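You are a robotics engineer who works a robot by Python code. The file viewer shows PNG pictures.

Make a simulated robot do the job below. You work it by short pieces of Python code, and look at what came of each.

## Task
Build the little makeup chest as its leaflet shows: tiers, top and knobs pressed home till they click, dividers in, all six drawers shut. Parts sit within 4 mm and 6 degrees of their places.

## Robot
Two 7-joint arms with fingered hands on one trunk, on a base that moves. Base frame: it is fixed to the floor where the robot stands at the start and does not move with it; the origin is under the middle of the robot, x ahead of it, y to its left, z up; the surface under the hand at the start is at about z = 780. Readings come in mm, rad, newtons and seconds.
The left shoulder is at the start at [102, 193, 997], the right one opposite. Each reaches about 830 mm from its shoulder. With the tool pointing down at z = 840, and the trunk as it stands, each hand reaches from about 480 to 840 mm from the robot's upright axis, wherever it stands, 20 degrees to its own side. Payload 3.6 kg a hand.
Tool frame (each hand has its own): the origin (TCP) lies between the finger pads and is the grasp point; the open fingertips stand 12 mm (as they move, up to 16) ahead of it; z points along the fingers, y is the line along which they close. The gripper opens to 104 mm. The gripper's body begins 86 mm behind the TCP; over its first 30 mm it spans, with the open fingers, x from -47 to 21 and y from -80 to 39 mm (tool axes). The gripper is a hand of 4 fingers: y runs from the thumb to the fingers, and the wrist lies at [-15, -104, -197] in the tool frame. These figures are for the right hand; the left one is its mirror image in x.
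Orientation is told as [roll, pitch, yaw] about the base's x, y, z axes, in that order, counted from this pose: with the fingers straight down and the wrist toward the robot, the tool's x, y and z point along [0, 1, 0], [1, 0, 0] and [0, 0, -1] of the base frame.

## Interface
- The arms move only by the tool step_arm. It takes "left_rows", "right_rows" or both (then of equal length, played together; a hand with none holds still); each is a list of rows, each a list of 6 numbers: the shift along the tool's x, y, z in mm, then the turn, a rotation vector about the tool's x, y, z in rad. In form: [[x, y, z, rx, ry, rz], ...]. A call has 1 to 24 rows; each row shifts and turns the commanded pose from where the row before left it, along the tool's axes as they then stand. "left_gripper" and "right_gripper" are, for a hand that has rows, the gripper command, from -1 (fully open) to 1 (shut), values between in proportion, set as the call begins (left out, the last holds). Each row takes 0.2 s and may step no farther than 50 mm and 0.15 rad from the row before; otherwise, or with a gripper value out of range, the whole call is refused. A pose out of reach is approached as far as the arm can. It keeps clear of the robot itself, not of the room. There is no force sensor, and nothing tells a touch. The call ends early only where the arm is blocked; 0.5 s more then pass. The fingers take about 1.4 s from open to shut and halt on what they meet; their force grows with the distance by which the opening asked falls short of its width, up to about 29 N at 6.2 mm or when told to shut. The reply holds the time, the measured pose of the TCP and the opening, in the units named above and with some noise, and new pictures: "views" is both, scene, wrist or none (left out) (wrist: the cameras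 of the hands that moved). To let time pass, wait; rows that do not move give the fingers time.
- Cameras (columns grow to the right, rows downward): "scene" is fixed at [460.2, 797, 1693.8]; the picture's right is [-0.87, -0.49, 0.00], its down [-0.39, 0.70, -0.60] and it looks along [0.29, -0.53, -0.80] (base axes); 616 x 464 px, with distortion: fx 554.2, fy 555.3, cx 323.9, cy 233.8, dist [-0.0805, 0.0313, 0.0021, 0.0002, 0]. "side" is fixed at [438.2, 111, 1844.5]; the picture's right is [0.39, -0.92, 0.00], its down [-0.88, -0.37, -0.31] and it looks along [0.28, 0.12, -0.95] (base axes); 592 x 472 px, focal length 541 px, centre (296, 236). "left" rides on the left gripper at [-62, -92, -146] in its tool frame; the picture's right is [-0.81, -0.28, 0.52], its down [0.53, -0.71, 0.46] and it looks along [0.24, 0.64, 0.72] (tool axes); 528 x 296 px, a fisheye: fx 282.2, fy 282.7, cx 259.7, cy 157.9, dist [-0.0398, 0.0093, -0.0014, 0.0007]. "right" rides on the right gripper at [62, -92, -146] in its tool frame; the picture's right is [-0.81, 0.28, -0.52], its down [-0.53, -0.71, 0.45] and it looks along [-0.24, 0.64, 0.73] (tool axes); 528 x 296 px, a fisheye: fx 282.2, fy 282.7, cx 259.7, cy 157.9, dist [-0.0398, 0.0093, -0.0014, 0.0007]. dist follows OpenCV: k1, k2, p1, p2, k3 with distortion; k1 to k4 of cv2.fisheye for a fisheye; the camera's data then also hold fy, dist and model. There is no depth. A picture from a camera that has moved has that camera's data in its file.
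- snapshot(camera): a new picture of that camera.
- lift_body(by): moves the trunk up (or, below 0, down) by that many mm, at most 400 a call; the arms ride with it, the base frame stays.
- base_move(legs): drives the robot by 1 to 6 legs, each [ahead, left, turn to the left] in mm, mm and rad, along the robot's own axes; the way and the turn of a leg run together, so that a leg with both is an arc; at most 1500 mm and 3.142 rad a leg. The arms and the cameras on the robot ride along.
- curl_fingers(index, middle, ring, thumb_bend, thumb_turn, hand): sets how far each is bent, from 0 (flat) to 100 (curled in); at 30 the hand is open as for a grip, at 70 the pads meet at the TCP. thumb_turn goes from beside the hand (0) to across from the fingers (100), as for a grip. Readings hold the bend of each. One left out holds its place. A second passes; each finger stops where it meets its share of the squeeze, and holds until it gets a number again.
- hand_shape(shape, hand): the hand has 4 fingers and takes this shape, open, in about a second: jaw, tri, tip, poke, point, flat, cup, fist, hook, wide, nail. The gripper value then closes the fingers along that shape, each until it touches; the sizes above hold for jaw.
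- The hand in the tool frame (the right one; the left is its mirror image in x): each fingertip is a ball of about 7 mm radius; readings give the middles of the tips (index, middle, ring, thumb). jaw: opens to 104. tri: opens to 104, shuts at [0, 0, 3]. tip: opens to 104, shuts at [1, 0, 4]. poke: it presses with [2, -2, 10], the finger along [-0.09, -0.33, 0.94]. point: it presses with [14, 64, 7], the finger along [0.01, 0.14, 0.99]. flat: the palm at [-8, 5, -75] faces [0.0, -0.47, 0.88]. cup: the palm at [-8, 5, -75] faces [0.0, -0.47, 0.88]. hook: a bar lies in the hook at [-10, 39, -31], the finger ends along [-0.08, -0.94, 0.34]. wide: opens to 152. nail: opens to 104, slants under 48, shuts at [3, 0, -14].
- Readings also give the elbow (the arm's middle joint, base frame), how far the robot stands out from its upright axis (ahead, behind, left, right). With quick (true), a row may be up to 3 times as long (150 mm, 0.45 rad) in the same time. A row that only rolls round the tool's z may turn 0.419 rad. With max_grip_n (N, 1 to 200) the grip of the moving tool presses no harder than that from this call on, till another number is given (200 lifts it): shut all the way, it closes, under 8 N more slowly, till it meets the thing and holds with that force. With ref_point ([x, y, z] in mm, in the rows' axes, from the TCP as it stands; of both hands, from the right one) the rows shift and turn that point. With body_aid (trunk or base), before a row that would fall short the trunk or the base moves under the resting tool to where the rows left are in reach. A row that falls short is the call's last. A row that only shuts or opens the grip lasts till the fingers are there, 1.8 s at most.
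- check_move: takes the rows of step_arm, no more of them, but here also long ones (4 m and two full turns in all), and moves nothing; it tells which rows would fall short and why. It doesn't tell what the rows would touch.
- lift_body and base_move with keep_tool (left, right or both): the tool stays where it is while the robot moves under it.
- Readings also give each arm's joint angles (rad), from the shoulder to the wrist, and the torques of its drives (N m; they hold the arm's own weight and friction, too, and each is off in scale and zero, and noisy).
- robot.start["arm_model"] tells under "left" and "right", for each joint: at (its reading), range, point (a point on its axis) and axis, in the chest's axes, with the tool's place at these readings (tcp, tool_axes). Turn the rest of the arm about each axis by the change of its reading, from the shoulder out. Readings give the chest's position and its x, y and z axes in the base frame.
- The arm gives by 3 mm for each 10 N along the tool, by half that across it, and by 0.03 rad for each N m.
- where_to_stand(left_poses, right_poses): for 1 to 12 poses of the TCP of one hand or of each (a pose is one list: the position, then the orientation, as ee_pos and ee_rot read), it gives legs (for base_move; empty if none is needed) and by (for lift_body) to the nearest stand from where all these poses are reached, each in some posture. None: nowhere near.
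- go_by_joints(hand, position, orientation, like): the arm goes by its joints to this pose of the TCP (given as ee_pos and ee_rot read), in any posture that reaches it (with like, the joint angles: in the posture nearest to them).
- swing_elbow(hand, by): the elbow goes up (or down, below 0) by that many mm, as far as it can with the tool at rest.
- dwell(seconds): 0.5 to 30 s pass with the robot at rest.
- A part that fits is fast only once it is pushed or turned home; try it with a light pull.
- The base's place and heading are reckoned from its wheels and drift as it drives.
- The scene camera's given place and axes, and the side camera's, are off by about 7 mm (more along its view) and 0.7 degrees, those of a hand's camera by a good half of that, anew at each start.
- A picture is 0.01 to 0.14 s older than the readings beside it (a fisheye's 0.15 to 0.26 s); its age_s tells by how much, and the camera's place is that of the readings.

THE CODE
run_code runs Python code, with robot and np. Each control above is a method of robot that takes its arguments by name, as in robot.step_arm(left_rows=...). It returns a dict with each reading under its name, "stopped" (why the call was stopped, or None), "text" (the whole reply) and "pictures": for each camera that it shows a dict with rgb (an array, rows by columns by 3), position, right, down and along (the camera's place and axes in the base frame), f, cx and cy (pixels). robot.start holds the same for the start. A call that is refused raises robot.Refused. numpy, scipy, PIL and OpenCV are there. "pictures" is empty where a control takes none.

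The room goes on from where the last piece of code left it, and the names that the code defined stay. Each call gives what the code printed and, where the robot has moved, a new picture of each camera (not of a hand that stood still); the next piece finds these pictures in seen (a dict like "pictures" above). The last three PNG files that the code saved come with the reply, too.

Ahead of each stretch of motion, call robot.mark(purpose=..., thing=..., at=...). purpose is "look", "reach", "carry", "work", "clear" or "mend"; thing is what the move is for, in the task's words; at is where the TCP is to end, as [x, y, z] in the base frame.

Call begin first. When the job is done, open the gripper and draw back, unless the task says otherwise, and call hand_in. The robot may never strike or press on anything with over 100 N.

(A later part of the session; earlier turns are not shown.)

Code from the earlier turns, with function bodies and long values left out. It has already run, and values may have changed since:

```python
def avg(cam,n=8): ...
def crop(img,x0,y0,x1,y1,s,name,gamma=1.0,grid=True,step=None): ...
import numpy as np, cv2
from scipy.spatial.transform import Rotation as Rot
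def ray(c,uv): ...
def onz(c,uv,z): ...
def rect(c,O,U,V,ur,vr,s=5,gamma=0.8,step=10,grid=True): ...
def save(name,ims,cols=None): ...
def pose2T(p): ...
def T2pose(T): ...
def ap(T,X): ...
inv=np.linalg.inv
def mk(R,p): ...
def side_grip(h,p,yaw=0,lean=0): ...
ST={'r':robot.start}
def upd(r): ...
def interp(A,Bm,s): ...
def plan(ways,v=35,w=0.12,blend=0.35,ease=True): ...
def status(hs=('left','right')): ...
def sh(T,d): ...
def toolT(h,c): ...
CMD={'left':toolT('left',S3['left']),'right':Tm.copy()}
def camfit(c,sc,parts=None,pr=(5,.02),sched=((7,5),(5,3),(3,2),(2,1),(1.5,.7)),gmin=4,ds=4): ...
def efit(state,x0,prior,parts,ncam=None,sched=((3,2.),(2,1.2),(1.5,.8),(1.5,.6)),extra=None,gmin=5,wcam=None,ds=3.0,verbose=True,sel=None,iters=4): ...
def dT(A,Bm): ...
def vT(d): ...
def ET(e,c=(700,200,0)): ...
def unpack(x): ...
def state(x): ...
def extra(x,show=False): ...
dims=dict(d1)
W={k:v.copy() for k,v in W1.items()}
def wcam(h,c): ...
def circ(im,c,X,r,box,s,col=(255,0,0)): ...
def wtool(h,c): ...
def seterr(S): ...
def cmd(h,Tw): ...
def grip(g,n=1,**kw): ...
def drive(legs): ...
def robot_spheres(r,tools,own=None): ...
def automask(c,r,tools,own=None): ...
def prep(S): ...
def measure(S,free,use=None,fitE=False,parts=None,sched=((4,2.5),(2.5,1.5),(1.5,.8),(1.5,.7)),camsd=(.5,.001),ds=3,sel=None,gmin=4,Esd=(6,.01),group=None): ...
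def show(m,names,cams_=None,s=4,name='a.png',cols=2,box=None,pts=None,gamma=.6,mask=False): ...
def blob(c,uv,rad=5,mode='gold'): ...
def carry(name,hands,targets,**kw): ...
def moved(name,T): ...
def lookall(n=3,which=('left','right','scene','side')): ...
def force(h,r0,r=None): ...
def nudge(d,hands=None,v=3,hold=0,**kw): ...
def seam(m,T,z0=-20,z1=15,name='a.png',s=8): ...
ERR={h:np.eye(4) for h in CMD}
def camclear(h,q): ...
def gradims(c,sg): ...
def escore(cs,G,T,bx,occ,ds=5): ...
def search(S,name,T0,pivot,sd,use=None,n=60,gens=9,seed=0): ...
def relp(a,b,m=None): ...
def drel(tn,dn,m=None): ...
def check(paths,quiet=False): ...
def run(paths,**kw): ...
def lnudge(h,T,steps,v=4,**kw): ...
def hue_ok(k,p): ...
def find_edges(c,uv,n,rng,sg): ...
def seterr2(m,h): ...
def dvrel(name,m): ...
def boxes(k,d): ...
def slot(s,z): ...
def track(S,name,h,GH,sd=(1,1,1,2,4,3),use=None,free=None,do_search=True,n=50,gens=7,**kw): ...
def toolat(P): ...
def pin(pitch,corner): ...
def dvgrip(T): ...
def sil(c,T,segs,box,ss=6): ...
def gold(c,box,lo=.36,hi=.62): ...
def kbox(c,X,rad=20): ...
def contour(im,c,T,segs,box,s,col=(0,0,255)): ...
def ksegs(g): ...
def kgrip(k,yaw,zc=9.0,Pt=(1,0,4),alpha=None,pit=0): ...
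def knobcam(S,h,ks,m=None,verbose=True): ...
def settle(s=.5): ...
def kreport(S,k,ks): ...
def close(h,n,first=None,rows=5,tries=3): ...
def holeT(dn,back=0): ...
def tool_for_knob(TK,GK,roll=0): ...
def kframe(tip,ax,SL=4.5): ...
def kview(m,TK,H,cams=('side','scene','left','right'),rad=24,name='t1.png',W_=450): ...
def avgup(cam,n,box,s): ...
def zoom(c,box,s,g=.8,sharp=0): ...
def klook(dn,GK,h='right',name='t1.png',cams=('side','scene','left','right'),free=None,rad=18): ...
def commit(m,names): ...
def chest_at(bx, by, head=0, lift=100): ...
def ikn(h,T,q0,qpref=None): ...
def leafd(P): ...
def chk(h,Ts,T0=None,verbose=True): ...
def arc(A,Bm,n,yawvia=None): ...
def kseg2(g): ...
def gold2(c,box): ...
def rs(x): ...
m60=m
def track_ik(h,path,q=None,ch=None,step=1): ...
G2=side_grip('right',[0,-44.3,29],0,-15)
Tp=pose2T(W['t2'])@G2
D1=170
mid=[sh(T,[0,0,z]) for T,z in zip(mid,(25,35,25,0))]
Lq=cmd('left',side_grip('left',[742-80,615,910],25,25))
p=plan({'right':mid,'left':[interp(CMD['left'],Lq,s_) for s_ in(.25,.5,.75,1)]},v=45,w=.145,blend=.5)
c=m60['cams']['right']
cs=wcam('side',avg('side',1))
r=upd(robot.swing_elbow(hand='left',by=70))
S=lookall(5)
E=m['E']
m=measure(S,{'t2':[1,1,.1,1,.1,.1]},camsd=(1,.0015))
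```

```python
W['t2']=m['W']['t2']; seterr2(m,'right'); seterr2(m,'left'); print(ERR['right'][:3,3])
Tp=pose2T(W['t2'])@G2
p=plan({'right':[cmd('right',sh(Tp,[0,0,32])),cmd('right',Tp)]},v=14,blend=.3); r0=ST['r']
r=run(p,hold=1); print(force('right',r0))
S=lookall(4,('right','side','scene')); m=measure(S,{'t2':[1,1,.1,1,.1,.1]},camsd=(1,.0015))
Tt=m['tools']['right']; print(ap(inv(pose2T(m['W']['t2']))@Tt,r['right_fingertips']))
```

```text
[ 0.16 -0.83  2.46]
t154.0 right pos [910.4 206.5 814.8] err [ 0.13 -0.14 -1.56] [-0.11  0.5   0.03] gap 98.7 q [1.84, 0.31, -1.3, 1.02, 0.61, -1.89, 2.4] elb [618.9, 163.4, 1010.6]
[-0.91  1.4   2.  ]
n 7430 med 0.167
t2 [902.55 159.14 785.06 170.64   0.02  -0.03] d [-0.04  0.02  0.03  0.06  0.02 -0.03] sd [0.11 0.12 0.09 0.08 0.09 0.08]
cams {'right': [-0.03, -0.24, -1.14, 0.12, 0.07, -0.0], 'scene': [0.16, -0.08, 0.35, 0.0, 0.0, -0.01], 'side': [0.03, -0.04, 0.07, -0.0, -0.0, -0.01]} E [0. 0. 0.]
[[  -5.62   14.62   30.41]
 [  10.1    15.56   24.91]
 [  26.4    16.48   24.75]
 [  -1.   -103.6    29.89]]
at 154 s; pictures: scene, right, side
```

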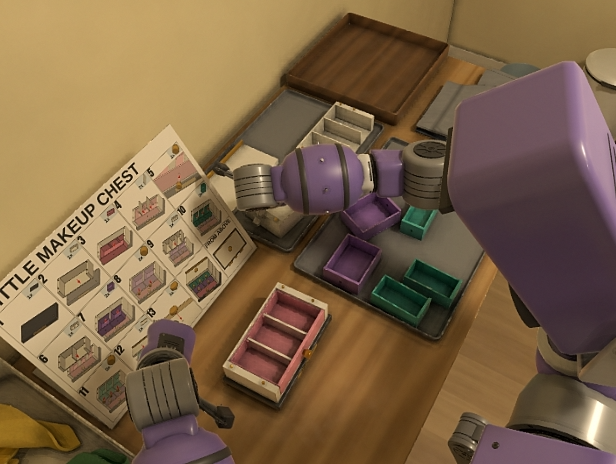

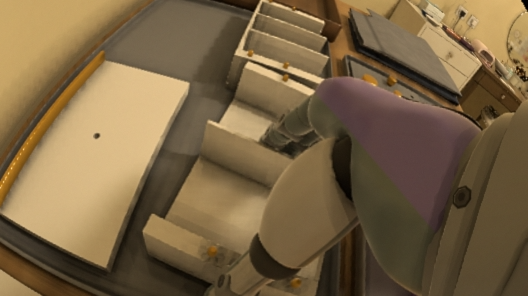

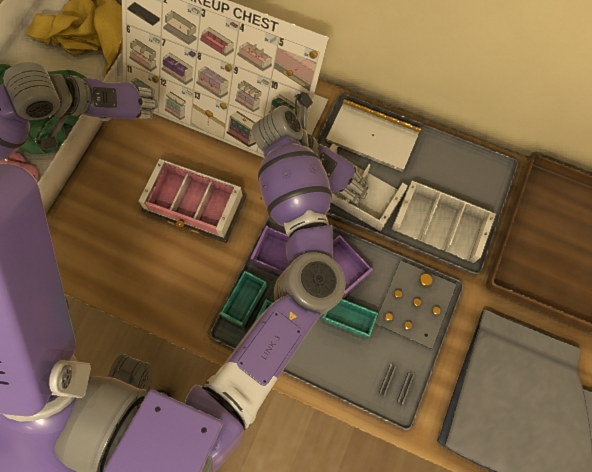

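```python
W['t2']=m['W']['t2']; seterr2(m,'right'); G0=inv(m['tools']['right'])@pose2T(W['t2'])
r=close('right',24,rows=4)
print(force('right',r0))
assert 84<r['right_finger_gap']<94
robot.mark(purpose='carry',thing='tier 2 onto tier 1, turned so that its bays open to the front',at=list((inv(E)@pose2T(W['t1'])@mk(np.eye(3),[0,0,dims['tH']])@G2)[:3,3]))
r1=r
r=run(plan({'right':[sh(CMD['right'],[0,3,14]),sh(CMD['right'],[-10,10,55])]},v=[8,18]),hold=2); print(force('right',r1),r['right_fingertips'])
S=lookall(5); m,GH=track(S,'t2','right',G0,sd=(1,1,1,2,2,2),camsd=(1,.0015)); show(m,['t2'],['right','side','scene'],s=3,name='t2.png',cols=3)
```

```text
gap 88.7 [[5.9, 55.1, 3.7], [-11.1, 51.5, 3.4], [-28.2, 51.1, -0.6], [-0.1, -49.1, 3.5]]
[-0.73 -0.15  0.68]
t157.0 right pos [900.7 216.4 869.6] err [ 0.43 -0.24 -1.76] [0.14 0.22 0.03] gap 87.9 q [1.92, 0.33, -1.28, 1.13, 0.66, -2.02, 2.41] elb [627.3, 153.4, 1036.1]
[0.57 0.21 1.36] [[6.5, 52.6, 4.3], [-11.1, 51.5, 3.4], [-28.2, 51.1, -0.6], [-1.6, -50.2, 3.6]]
search [-0.39  1.38  1.33  0.12 -0.32  0.15] 1400.0
n 8258 med 0.179
t2 [892.66 169.17 838.63 170.87  -0.14  -0.5 ] d [-1.    0.56 -1.02  0.14 -0.04 -0.4 ] sd [0.15 0.15 0.25 0.09 0.2  0.13]
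cams {'left': [0.94, 0.73, -0.24, -0.01, 0.04, -0.05], 'right': [-0.2, 1.11, 1.46, 0.03, 0.04, -0.07], 'scene': [0.16, -0.06, 0.32, 0.01, 0.0, 0.0], 'side': [0.01, -0.04, 0.1, -0.0, -0.0, -0.0]} E [-0.  0.  0.]
slip in hand [0.28 0.83 2.11] [-0.32 -0.29  0.25]
at 157 s; pictures: scene, right, side
```

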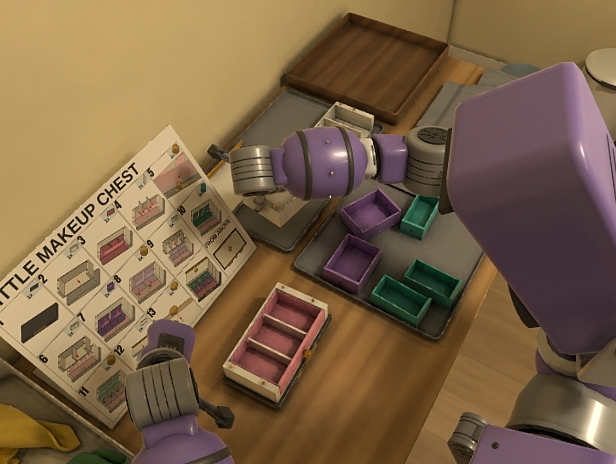

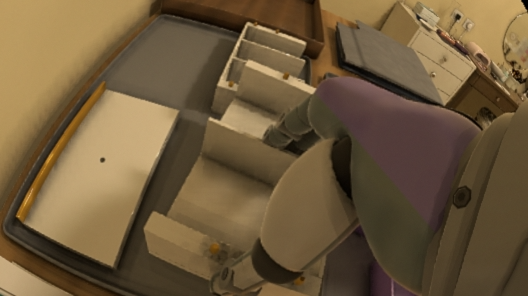

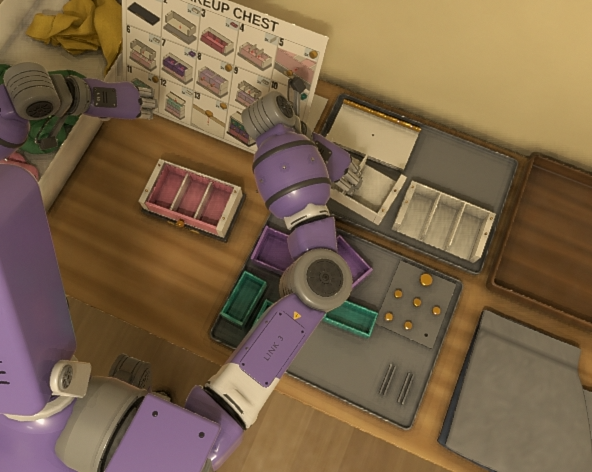

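```python
S=drive([[-90,0,0]])
S=lookall(5); Wt=W.pop('t2')
m=measure(S,{},fitE=True,camsd=(1,.0015),sched=((6,4),(4,2.5),(2.5,1.5),(1.5,.8),(1.5,.7)),parts=['t1','base','pk','top','t3','hold','g1','g2','g3']); E=m['E']
W['t2']=T2pose(m['tools']['right']@GH)
m,GH=track(S,'t2','right',GH,do_search=False,camsd=(1,.0015)); seterr2(m,'right'); seterr2(m,'left')
Tgoal=pose2T(W['t1'])@mk(np.eye(3),[0,0,dims['tH']])
a=m['tools']['right']; b=sh(Tgoal,[0,0,20])@inv(GH)
ws=arc(a,b,4,191.5); ws=[sh(T,d) for T,d in zip(ws,([-20,-10,12],[-25,-15,14],[-10,-10,10],[0,0,0]))]
p=plan({'right':[cmd('right',T) for T in ws]},v=30,w=.135,blend=.5); check(p)
cor=np.array([[x,y,z] for x in(-50,50) for y in(-90,90) for z in(0,43)])
for T,o in list(zip(p['right'],track_ik('right',p['right'])))[::2]:
    P=ap(E@T@ERR['right']@GH,cor); print(P.min(0).round(),P.max(0).round(),leafd(P).min().round(),o)
print(ap(m['tools']['left'],ST['r']['left_fingertips']))
```

```text
[155.3, 417.0, 0.009] [220.2, 417.6, 1105.1] [0.8387, 0.0054, -0.5445]
t158.6 left pos [743.9 620.3 911.1] err [ 1.49 -1.89 -1.46] [ 0.1  -0.06  0.05] gap 36.2 q [1.56, 0.91, -0.77, 1.85, 1.22, -1.2, -0.55] elb [420.3, 848.0, 996.2]
t158.6 right pos [811.9 216.8 869.2] err [ 1.34  1.06 -0.74] [-0.09  0.48 -0.15] gap 88.3 q [1.92, 0.34, -1.28, 1.14, 0.66, -2.02, 2.41] elb [537.1, 150.1, 1033.0]
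n 6716 med 0.185
cams {'left': [0.46, -0.33, -0.14, 0.0, 0.07, 0.02], 'right': [-0.87, 0.84, 0.83, -0.04, -0.03, 0.02], 'scene': [0.09, -0.08, 0.14, 0.0, 0.0, -0.01], 'side': [0.02, -0.06, 0.1, 0.0, -0.0, 0.0]} E [-0.27 -0.32 -0.09]
n 8407 med 0.179
t2 [802.87 167.71 839.65 170.75   0.17  -0.54] d [ 0.83  0.28 -1.12 -0.11  0.05 -0.21] sd [0.16 0.15 0.31 0.09 0.22 0.14]
cams {'left': [0.58, -0.19, -0.04, 0.01, 0.06, -0.01], 'right': [-1.34, 0.67, 0.95, -0.05, 0.03, 0.02], 'scene': [0.09, -0.07, 0.09, 0.0, 0.0, -0.01], 'side': [-0.01, -0.03, 0.05, 0.0, -0.0, 0.0]} E [ 0. -0. -0.]
slip in hand [-0.02 -0.07  0.43] [-0.18  0.07 -0.07]
26 rows: every row is in reach
[745.  77. 840.] [861. 265. 885.] 75.0 ([1.97, 0.39, -1.38, 1.24, 0.75, -1.98, 2.43], np.float64(0.0), [534.0, 135.0, 1046.0], 79)
[738.  87. 846.] [869. 282. 891.] 89.0 ([1.97, 0.5, -1.4, 1.47, 0.75, -1.9, 2.31], np.float64(0.0), [523.0, 103.0, 1048.0], 72)
[719.  98. 852.] [887. 304. 896.] 114.0 ([1.97, 0.6, -1.41, 1.66, 0.75, -1.79, 2.16], np.float64(0.0), [510.0, 75.0, 1051.0], 62)
[706. 121. 856.] [900. 322. 901.] 116.0 ([1.98, 0.68, -1.41, 1.78, 0.76, -1.65, 1.98], np.float64(0.0), [496.0, 52.0, 1055.0], 49)
[700. 153. 859.] [906. 337. 904.] 69.0 ([1.98, 0.76, -1.41, 1.85, 0.79, -1.48, 1.77], np.float64(0.0), [484.0, 34.0, 1057.0], 36)
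[700. 195. 862.] [903. 346. 906.] 38.0 ([1.98, 0.81, -1.41, 1.87, 0.86, -1.3, 1.53], np.float64(0.0), [473.0, 21.0, 1060.0], 36)
[706. 243. 864.] [891. 353. 908.] 48.0 ([1.98, 0.83, -1.4, 1.84, 0.99, -1.13, 1.24], np.float64(0.0), [468.0, 15.0, 1061.0], 53)
[697. 259. 865.] [894. 395. 909.] 46.0 ([1.99, 0.82, -1.4, 1.76, 1.19, -1.01, 0.89], np.float64(0.0), [472.0, 18.0, 1062.0], 72)
[688. 270. 865.] [894. 442. 909.] 46.0 ([1.99, 0.76, -1.39, 1.64, 1.43, -0.96, 0.48], np.float64(0.0), [482.0, 31.0, 1061.0], 87)
[683. 286. 866.] [883. 482. 909.] 56.0 ([1.98, 0.68, -1.35, 1.48, 1.66, -1.01, 0.07], np.float64(0.0), [498.0, 54.0, 1057.0], 93)
[682. 308. 865.] [862. 514. 908.] 74.0 ([1.97, 0.55, -1.31, 1.29, 1.82, -1.14, -0.29], np.float64(0.0), [516.0, 87.0, 1052.0], 90)
[685. 335. 864.] [832. 536. 907.] 99.0 ([1.98, 0.4, -1.28, 1.06, 1.92, -1.31, -0.61], np.float64(0.0), [534.0, 131.0, 1053.0], 76)
[693. 366. 862.] [797. 548. 905.] 129.0 ([2.01, 0.21, -1.28, 0.76, 1.97, -1.5, -0.93], np.float64(0.0), [548.0, 190.0, 1061.0], 55)
[[750.19 593.62 904.37]
 [764.57 600.11 911.47]
 [776.71 605.32 922.21]
 [734.11 642.02 908.08]]
at 159 s; pictures: scene, right, left, side
```

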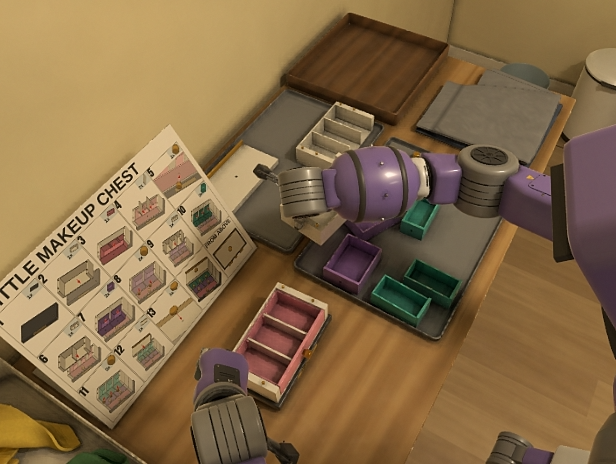

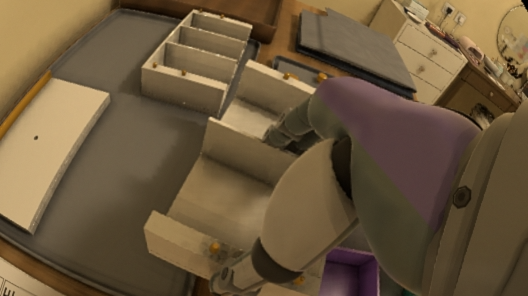

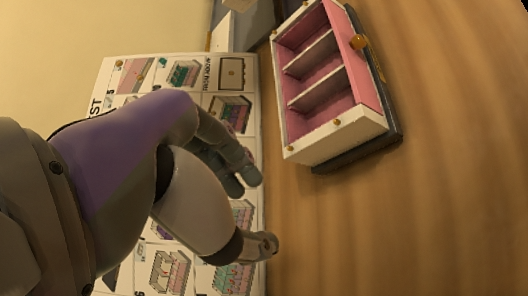

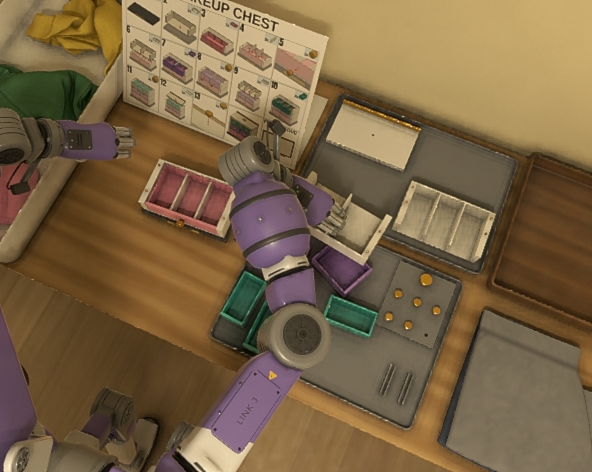

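```python
r=run(p,hold=2); print(camclear('right',r['right_joint angles']),r['right_fingertips'])
S=lookall(6); m,GH=track(S,'t2','right',GH,sd=(1,1,1,1,1,1),n=25,gens=4,camsd=(1,.0015),free={'t1':[.3,.3,.01,.2,.01,.01]})
print('rel',T2pose(inv(pose2T(m['W']['t1']))@pose2T(m['W']['t2'])))
show(m,['t2','t1'],s=3,name='t1.png',cols=2)
```

```text
t165.1 right pos [746.9 424.3 890.7] err [ 1.46  3.2  -1.12] [-0.16  0.5  -0.08] gap 88.5 q [2.0, 0.12, -1.18, 0.61, 1.88, -1.6, -1.02] elb [545.9, 218.6, 1062.9]
(46, 81) [[6.1, 54.2, 4.0], [-11.1, 51.5, 3.4], [-26.4, 52.7, 0.3], [0.2, -49.3, 3.4]]
search [-1.13  0.7  -1.41 -0.21 -1.41 -0.4 ] 2079.0
n 6405 med 0.198
t2 [743.31 464.62 861.13   1.63   0.24  -0.52] d [ 0.4   0.02 -0.84 -0.28  0.72 -0.  ] sd [0.12 0.15 0.21 0.07 0.16 0.1 ]
t1 [741.44 461.31 799.38   2.3    0.     0.  ] d [-0.19  0.26 -0.   -0.04  0.    0.  ] sd [0.1  0.13 0.01 0.07 0.01 0.01]
cams {'left': [0.65, 0.67, 1.22, 0.01, -0.04, -0.1], 'right': [-0.44, 0.17, 0.46, 0.0, 0.04, 0.05], 'scene': [0.14, -0.13, 0.19, -0.0, 0.0, 0.0], 'side': [0.04, -0.08, 0.01, 0.0, -0.0, 0.01]} E [ 0.  0. -0.]
slip in hand [ 0.44  0.49 -1.84] [-0.23 -0.69 -0.62]
rel [ 2.    3.24 61.75 -0.67  0.24 -0.53]
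at 165 s; pictures: scene, right, side, t1.png
```

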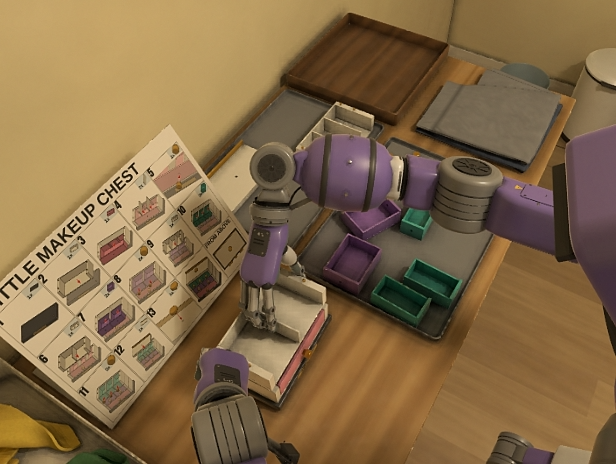

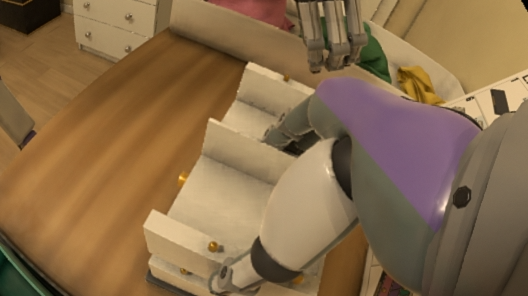

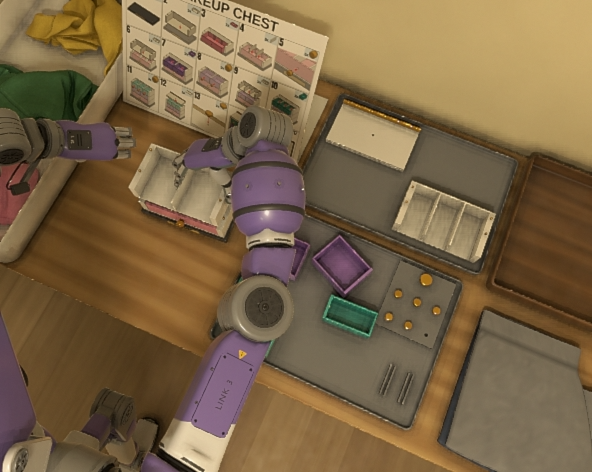

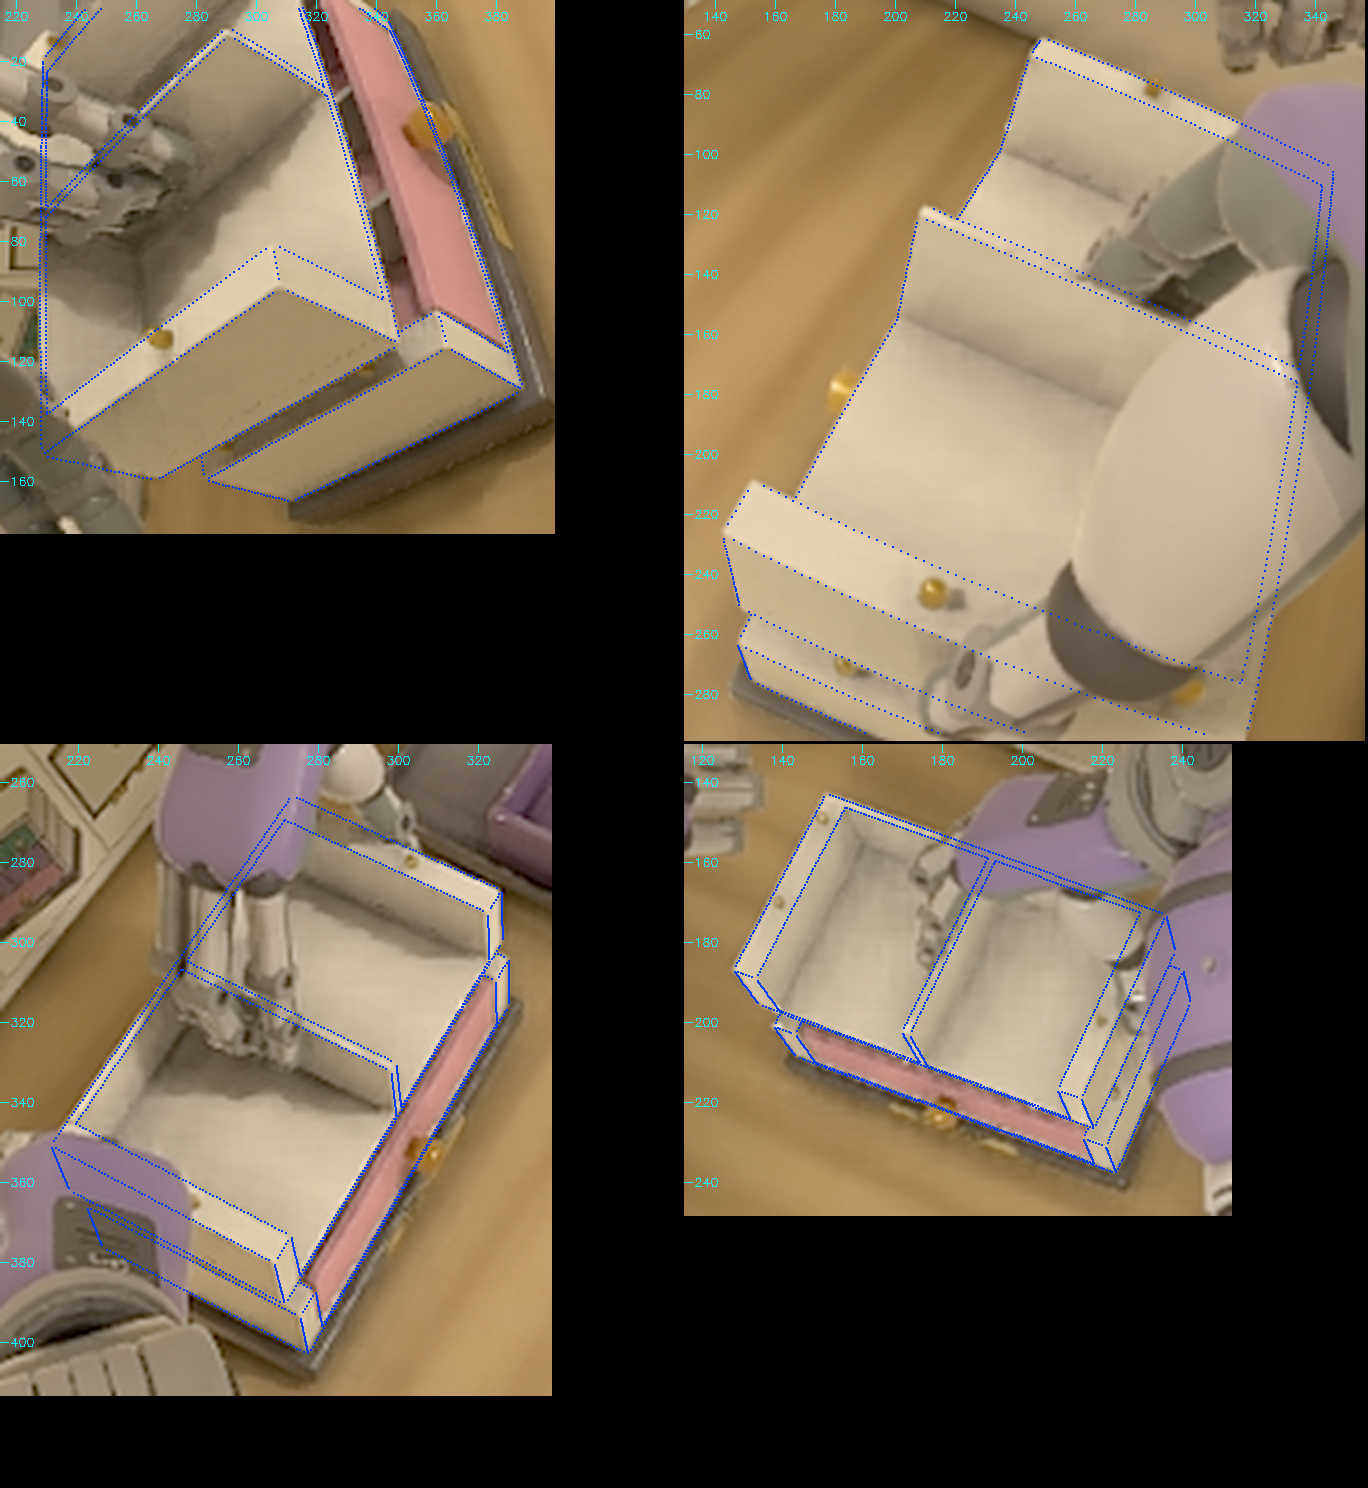

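```python
def tstep(name,below,h,dz,v=5,hold=2,names=None,img=None,gain=1,off=(0,0),**kw):
    global GH,m,S
    Tg=pose2T(m['W'][below])@mk(np.eye(3),[off[0],off[1],dims['tH']+dz])
    p=carry(name,[h],[Tg],v=v,w=.03); r=run(p,hold=hold,**kw); return tlook(name,below,h,img)
def tlook(name,below,h,img=None,pred=True):
    global GH,m,S
    S=lookall(6)
    if pred: W[name]=T2pose(wtool(h,S[h])@GH)
    m=measure(S,{name:[2,2,2,2,2,2],below:[.3,.3,.01,.2,.01,.01]},camsd=(1,.0015)); W[name]=m['W'][name]
    G2_=inv(m['tools'][h])@pose2T(W[name]); d=dT(GH,G2_); print('slip',d[:3],np.degrees(d[3:])); GH=G2_
    T=inv(pose2T(m['W'][below])@mk(np.eye(3),[0,0,dims['tH']]))@pose2T(W[name]); print('rel',T2pose(T)); print('at pegs',ap(T,[[-24,-84,0],[36,-84,0],[-24,84,0],[36,84,0]]).round(1).tolist()) 
    if img: show(m,[name,below],s=3,name=img,cols=2)
    return T
T=tstep('t2','t1','right',8); r0=ST['r']
```

```text
t166.3 right pos [743.9 419.4 879.5] err [-0.13  1.9  -0.69] [-0.23  0.45 -0.41] gap 88.6 q [1.97, 0.14, -1.18, 0.64, 1.88, -1.58, -1.03] elb [543.0, 209.8, 1053.2]
n 6299 med 0.191
t2 [741.15 461.08 849.07   2.14  -0.04  -0.2 ] d [-0.45  0.69 -1.23  0.16 -0.09 -0.11] sd [0.12 0.15 0.22 0.07 0.16 0.1 ]
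t1 [741.42 460.95 799.38   2.28   0.     0.  ] d [-0.2  -0.09 -0.   -0.05  0.    0.  ] sd [0.1  0.13 0.01 0.07 0.01 0.01]
cams {'left': [0.33, 0.46, 1.31, 0.03, 0.0, -0.04], 'right': [-0.66, 0.3, 1.48, 0.03, 0.02, 0.03], 'scene': [0.15, -0.05, 0.13, 0.0, 0.0, -0.01], 'side': [0.03, -0.06, 0.0, 0.0, -0.0, 0.0]} E [ 0.  0. -0.]
slip [0.02 0.01 0.16] [-0.15 -0.11  0.18]
rel [-0.27  0.14  7.13 -0.14 -0.04 -0.21]
at pegs [[-24.5, -83.8, 7.4], [35.5, -83.9, 7.5], [-24.1, 84.2, 6.8], [35.9, 84.1, 6.9]]
at 166 s; pictures: scene, right, side
```

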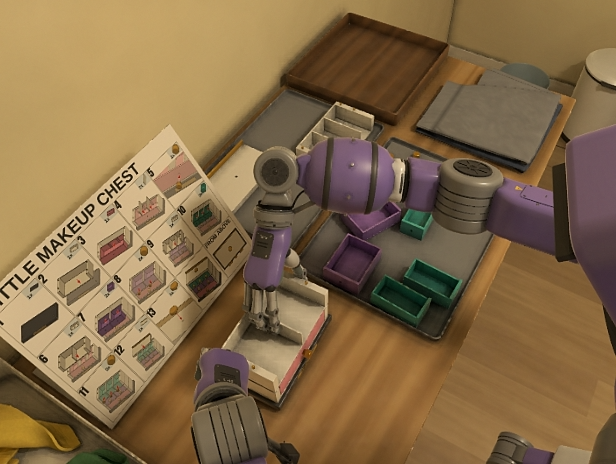

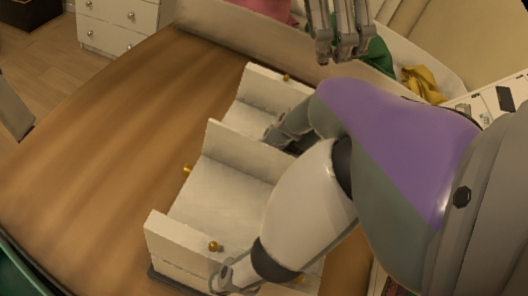

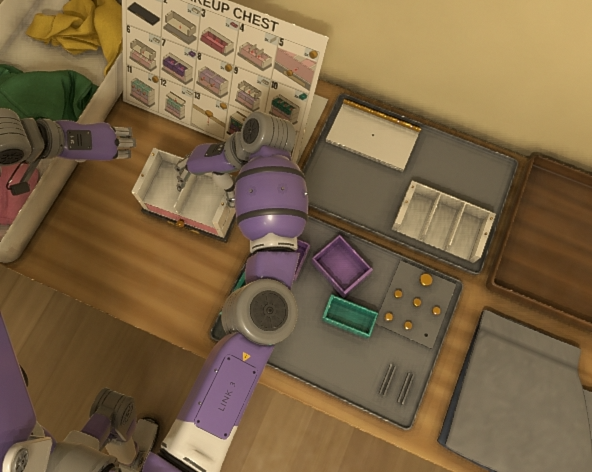

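```python
T=tstep('t2','t1','right',-1.5,v=2,img='t2.png'); print(force('right',r0))
```

```text
t168.0 right pos [745.3 418.3 873.5] err [0.85 1.03 2.11] [-0.04  0.54 -0.14] gap 87.9 q [1.97, 0.13, -1.17, 0.61, 1.87, -1.58, -1.06] elb [548.5, 216.4, 1048.9]
n 6293 med 0.196
t2 [741.48 461.09 843.95   2.39   0.15   0.05] d [-0.46  0.57 -0.74 -0.18  0.13 -0.05] sd [0.12 0.16 0.23 0.07 0.17 0.1 ]
t1 [741.38 461.14 799.38   2.3    0.     0.  ] d [-0.24  0.1  -0.   -0.04 -0.   -0.  ] sd [0.1  0.13 0.01 0.07 0.01 0.01]
cams {'left': [-0.19, 0.46, 0.45, -0.0, 0.02, -0.02], 'right': [-1.02, 0.18, 1.08, 0.04, 0.06, 0.07], 'scene': [0.17, -0.07, 0.18, 0.0, 0.0, -0.01], 'side': [0.05, -0.08, -0.07, 0.0, -0.01, 0.01]} E [-0.  0. -0.]
slip [0.26 0.11 0.31] [-0.12  0.12 -0.1 ]
rel [ 0.09 -0.05  2.01  0.09  0.15  0.05]
at pegs [[-23.8, -84.1, 2.0], [36.2, -84.0, 1.8], [-24.0, 83.9, 2.1], [36.0, 84.0, 2.0]]
[-1.95 -2.52 -7.06]
at 168 s; pictures: scene, right, side, t2.png
```

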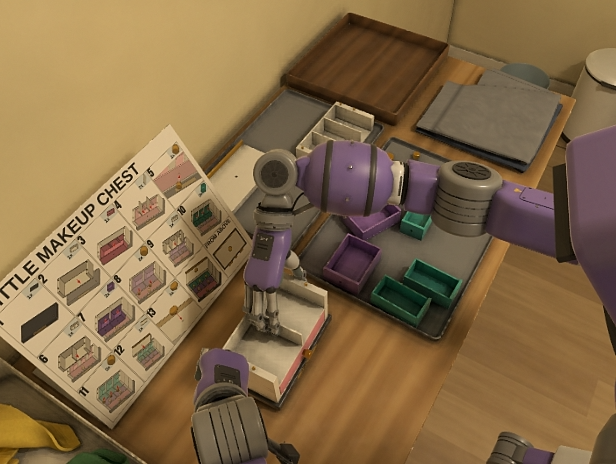

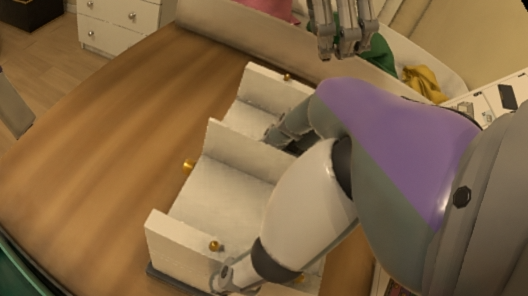

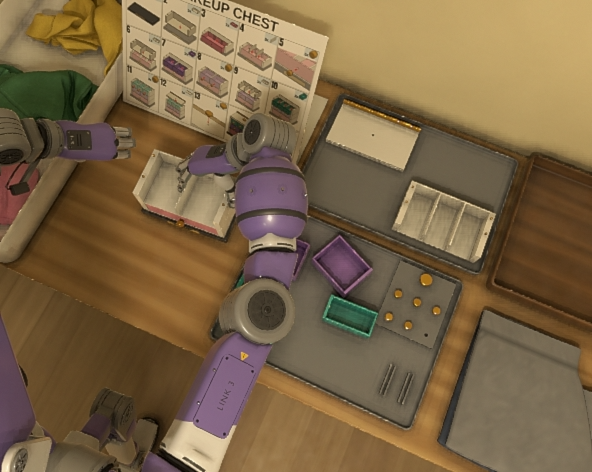

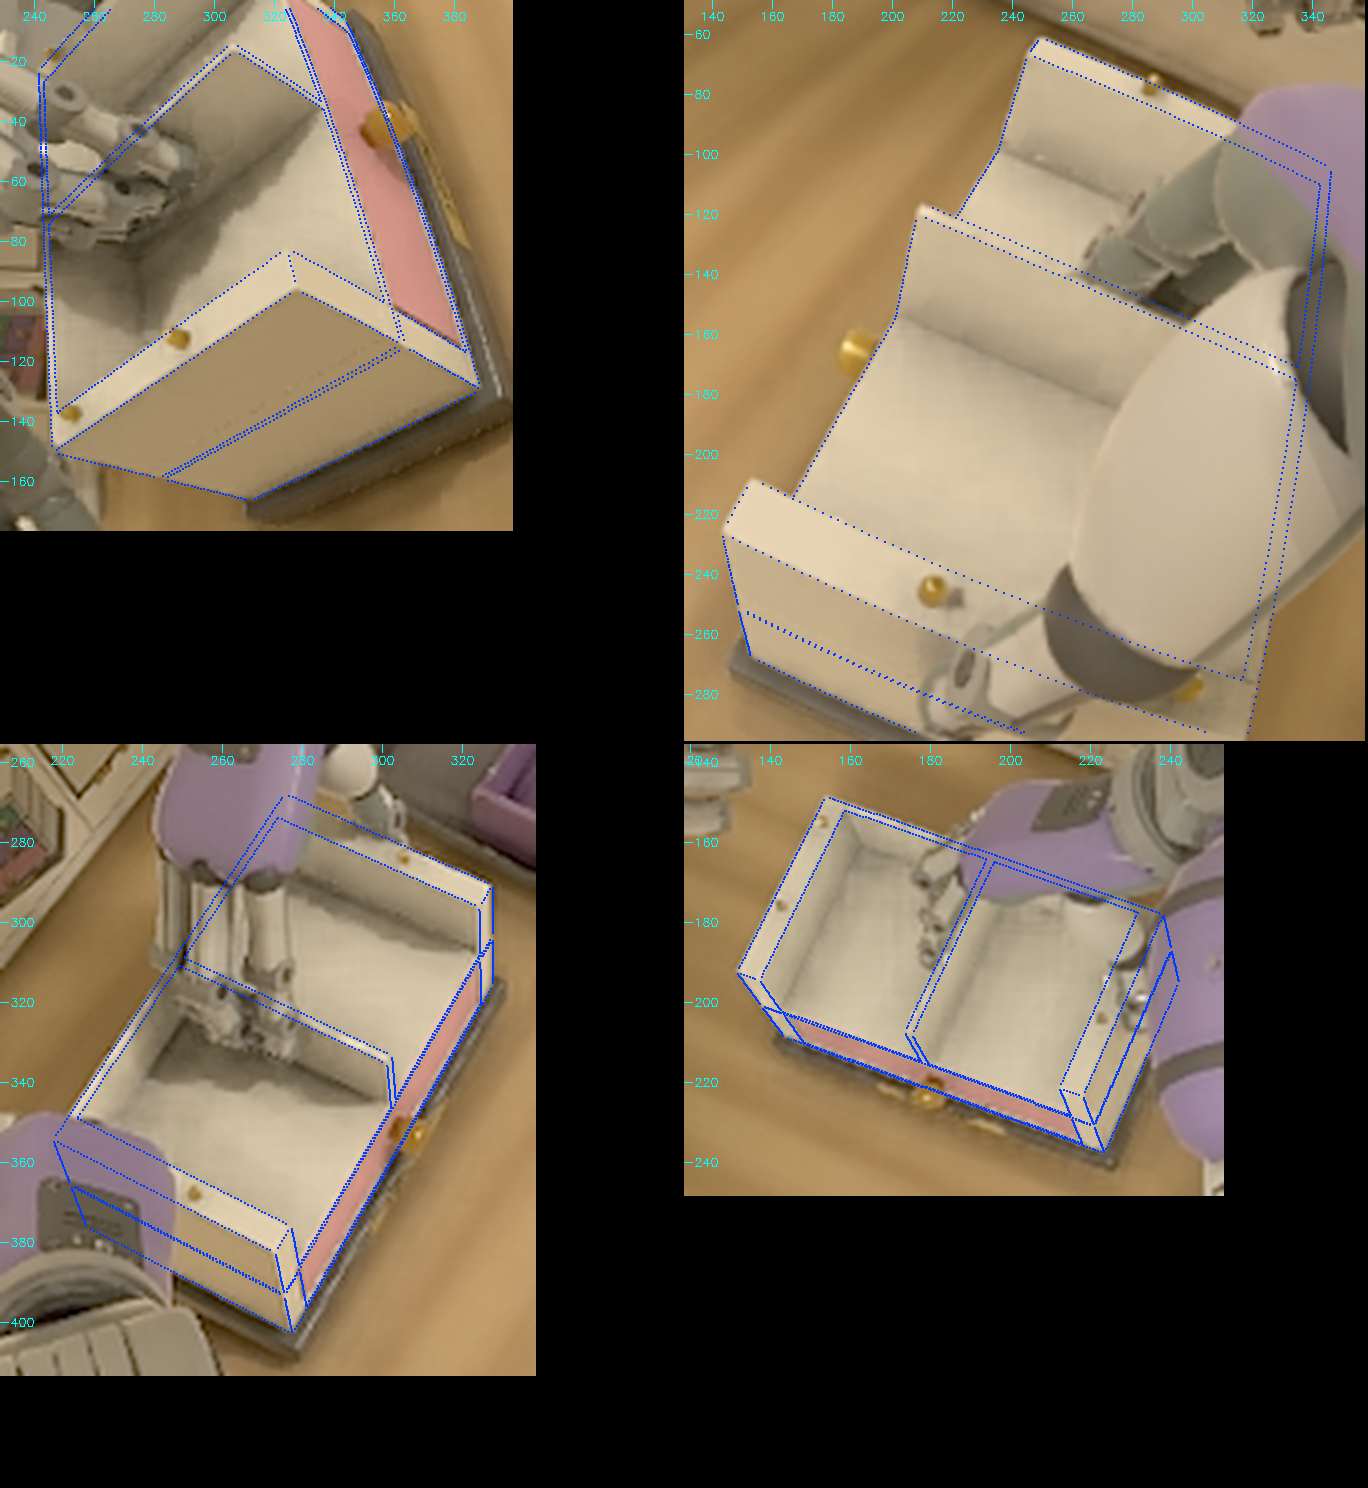

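```python
def sideface(c,T,y,z0=-25,z1=90,s=6):
    sg=1 if y>0 else -1
    return rect(c,ap(T,[0,y,0]),-sg*T[:3,0],T[:3,2],(-65,65),(z0,z1),s=s,gamma=.7)
T1=pose2T(m['W']['t1'])
save('a.png',[sideface(m['cams']['left'],T1,90.1,z1=100),sideface(m['cams']['scene'],T1,90.1,z1=100),rect(m['cams']['left'],ap(T1,[-50.2,0,0]),-T1[:3,1],T1[:3,2],(-100,30),(-25,100),s=6,gamma=.7),sideface(m['cams']['right'],T1,-90.1,z1=100)],2)
```

```text
at 168 s; pictures: a.png
```

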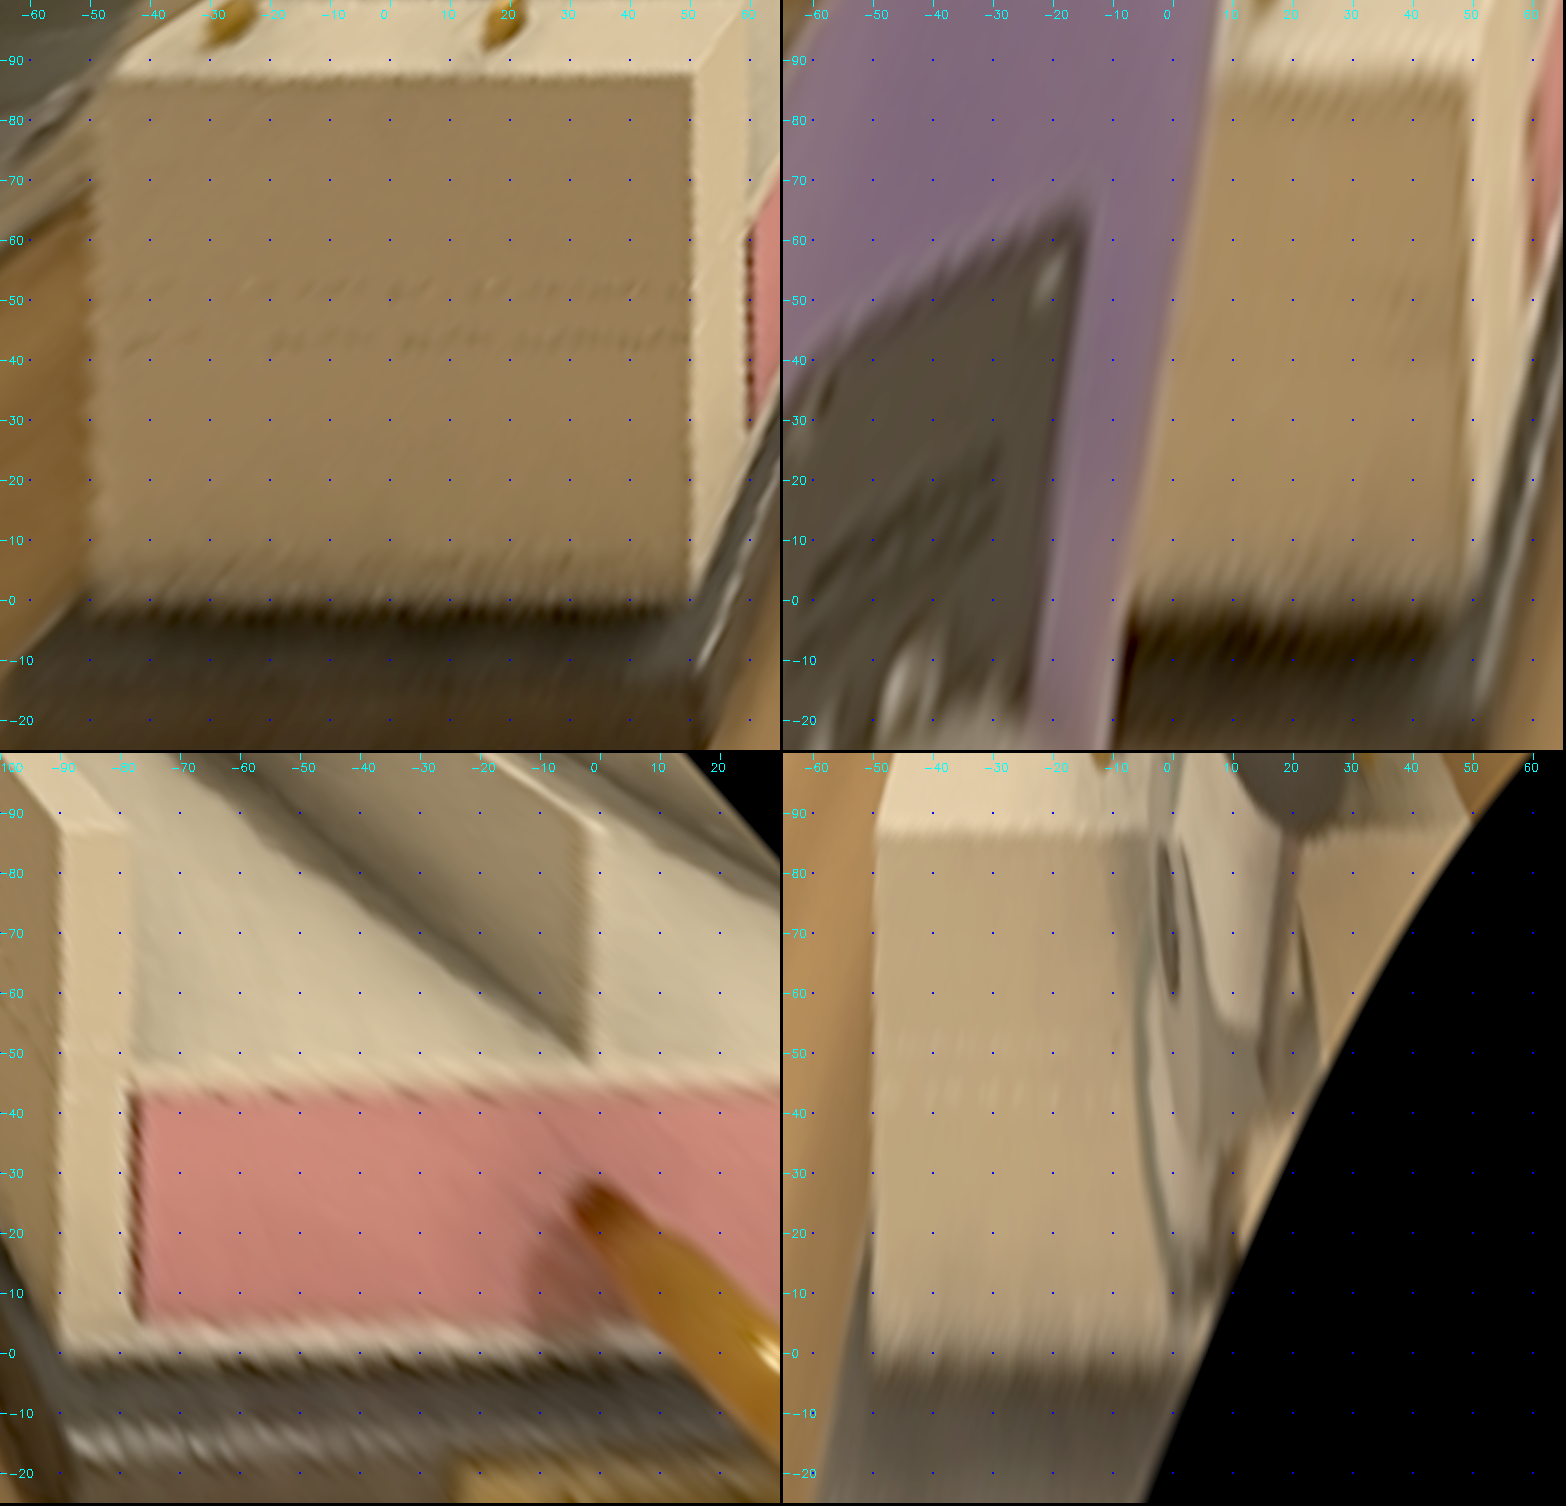

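```python
robot.mark(purpose='work',thing='press tier 2 home',at=list(sh(CMD['right'],[0,0,-9])[:3,3]))
Cseat=CMD['right'].copy()
def rollabout(T,p,ang,ax=(1,0,0)):
    R=Rot.from_rotvec(np.array(ax,float)*ang).as_matrix(); p=np.array(p,float); return mk(R,p-R@p)@T
Tpress=sh(rollabout(Cseat,Cseat[:3,3],-0.022),[1,1.2,-9])
r=run(plan({'right':[Tpress]},v=2,ease=False),hold=2); print(force('right',r0),r['right_fingertips'])
T=tlook('t2','t1','right',pred=False)
T1=pose2T(m['W']['t1']); imA=sideface(m['cams']['left'],T1,90.1,z0=20,z1=100)
save('t1.png',[imA,sideface(m['cams']['right'],T1,-90.1,z0=20,z1=100)],2)
```

```text
t169.6 right pos [747.3 420.4 873.1] err [ 1.85  1.93 10.71] [ 0.79 -0.06  0.08] gap 87.7 q [1.97, 0.11, -1.18, 0.59, 1.86, -1.58, -1.07] elb [547.3, 220.7, 1051.1]
[ -0.96   1.29 -22.63] [[6.8, 52.7, 3.7], [-11.6, 51.1, 3.8], [-27.2, 50.3, 0.6], [1.4, -49.8, 3.1]]
n 6258 med 0.192
t2 [741.59 461.04 843.76   2.37   0.15   0.1 ] d [ 0.11 -0.06 -0.19 -0.02  0.    0.04] sd [0.13 0.15 0.23 0.07 0.16 0.1 ]
t1 [741.37 461.09 799.38   2.31   0.     0.  ] d [-0.25  0.05 -0.   -0.02 -0.   -0.  ] sd [0.1  0.13 0.01 0.08 0.01 0.01]
cams {'left': [0.84, 0.76, -0.05, -0.06, 0.05, -0.01], 'right': [0.26, -1.37, 0.58, 0.05, 0.06, 0.05], 'scene': [0.16, -0.08, 0.18, 0.0, 0.0, -0.01], 'side': [0.06, -0.09, -0.0, 0.0, -0.0, 0.01]} E [-0.  0. -0.]
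slip [-1.19 -0.67  1.46] [ 0.44  0.53 -0.14]
rel [ 0.21 -0.06  1.82  0.05  0.15  0.09]
at pegs [[-23.7, -84.1, 1.7], [36.3, -84.0, 1.6], [-23.9, 83.9, 2.0], [36.1, 84.0, 1.9]]
at 170 s; pictures: scene, side, t1.png
```

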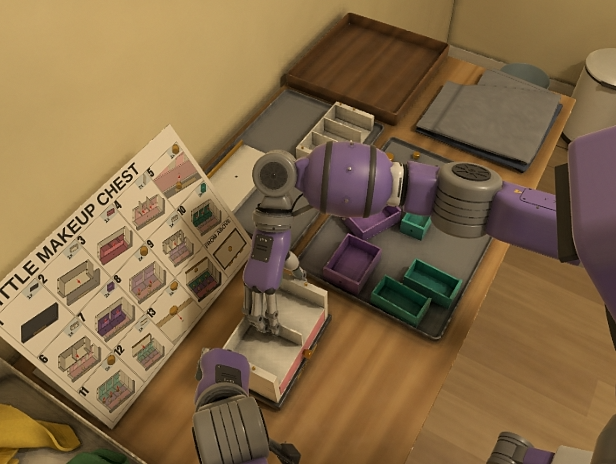

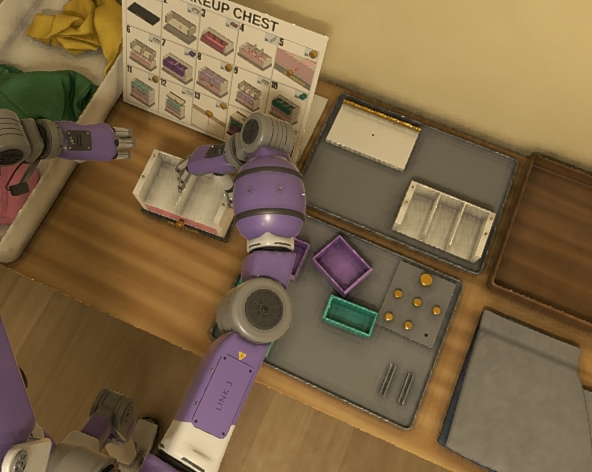

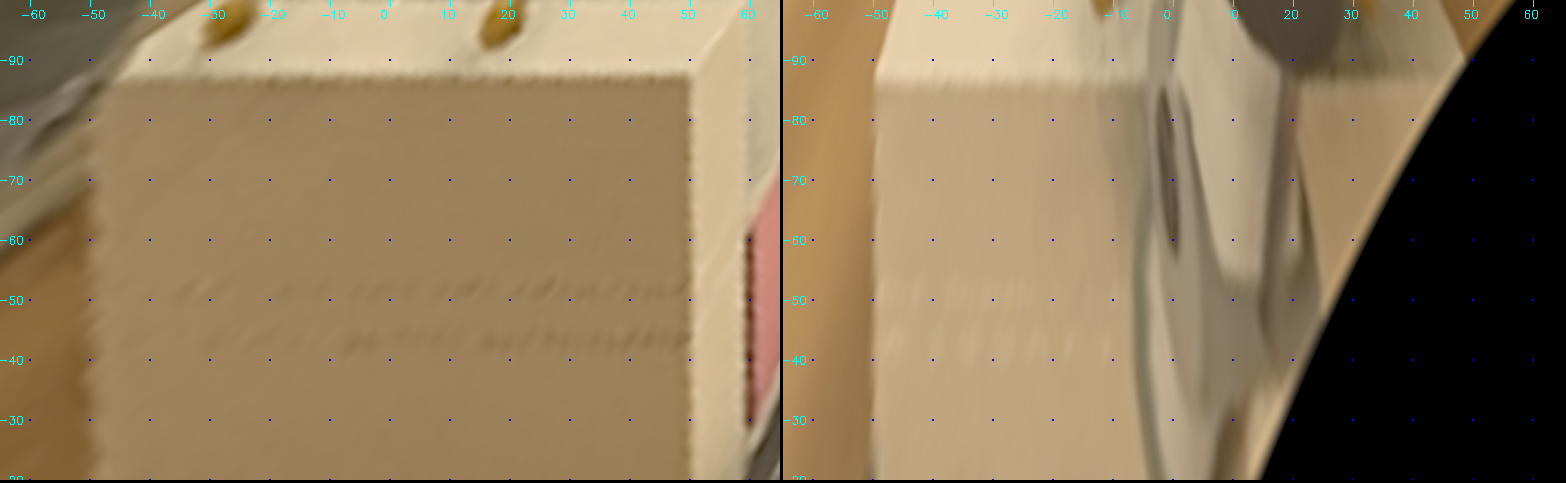

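```python
robot.mark(purpose='work',thing='light pull on tier 2 to check that it holds',at=list(sh(Cseat,[0,0,7])[:3,3]))
r=run(plan({'right':[sh(Cseat,[1,1.2,7])]},v=4,ease=False),hold=2); print(force('right',r0),r['right_fingertips'])
T=tlook('t2','t1','right',pred=False)
T1=pose2T(m['W']['t1'])
save('t2.png',[sideface(m['cams']['left'],T1,90.1,z0=-20,z1=100),sideface(m['cams']['right'],T1,-90.1,z0=-20,z1=100)],2)
```

```text
t170.9 right pos [746.6 419.4 874. ] err [ 1.15  0.93 -4.39] [-0.11  0.7   0.15] gap 88.2 q [1.97, 0.12, -1.16, 0.6, 1.86, -1.59, -1.07] elb [543.6, 216.0, 1051.9]
[ 0.93 -0.89  7.7 ] [[6.3, 51.8, 4.1], [-11.6, 51.1, 3.8], [-26.5, 52.0, 0.5], [1.4, -49.8, 3.1]]
n 6240 med 0.193
t2 [741.62 461.16 843.92   2.37   0.09   0.13] d [ 0.03  0.13  0.16 -0.   -0.06  0.04] sd [0.13 0.15 0.23 0.07 0.17 0.1 ]
t1 [741.43 461.12 799.38   2.32   0.     0.  ] d [-0.2   0.08 -0.   -0.02 -0.   -0.  ] sd [0.1  0.14 0.01 0.08 0.01 0.01]
cams {'left': [1.07, -1.1, -0.08, 0.03, 0.1, -0.0], 'right': [-1.21, -0.45, 0.16, 0.04, 0.04, 0.08], 'scene': [0.14, -0.09, 0.17, 0.0, 0.0, -0.01], 'side': [0.06, -0.1, -0.06, 0.0, -0.01, 0.02]} E [-0. -0. -0.]
slip [ 0.94  0.05 -2.01] [-0.42 -0.7  -0.17]
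rel [0.19 0.04 1.98 0.05 0.09 0.13]
at pegs [[-23.7, -84.0, 1.8], [36.3, -83.9, 1.7], [-23.9, 84.0, 2.2], [36.1, 84.1, 2.1]]
at 171 s; pictures: scene, side, t2.png
```

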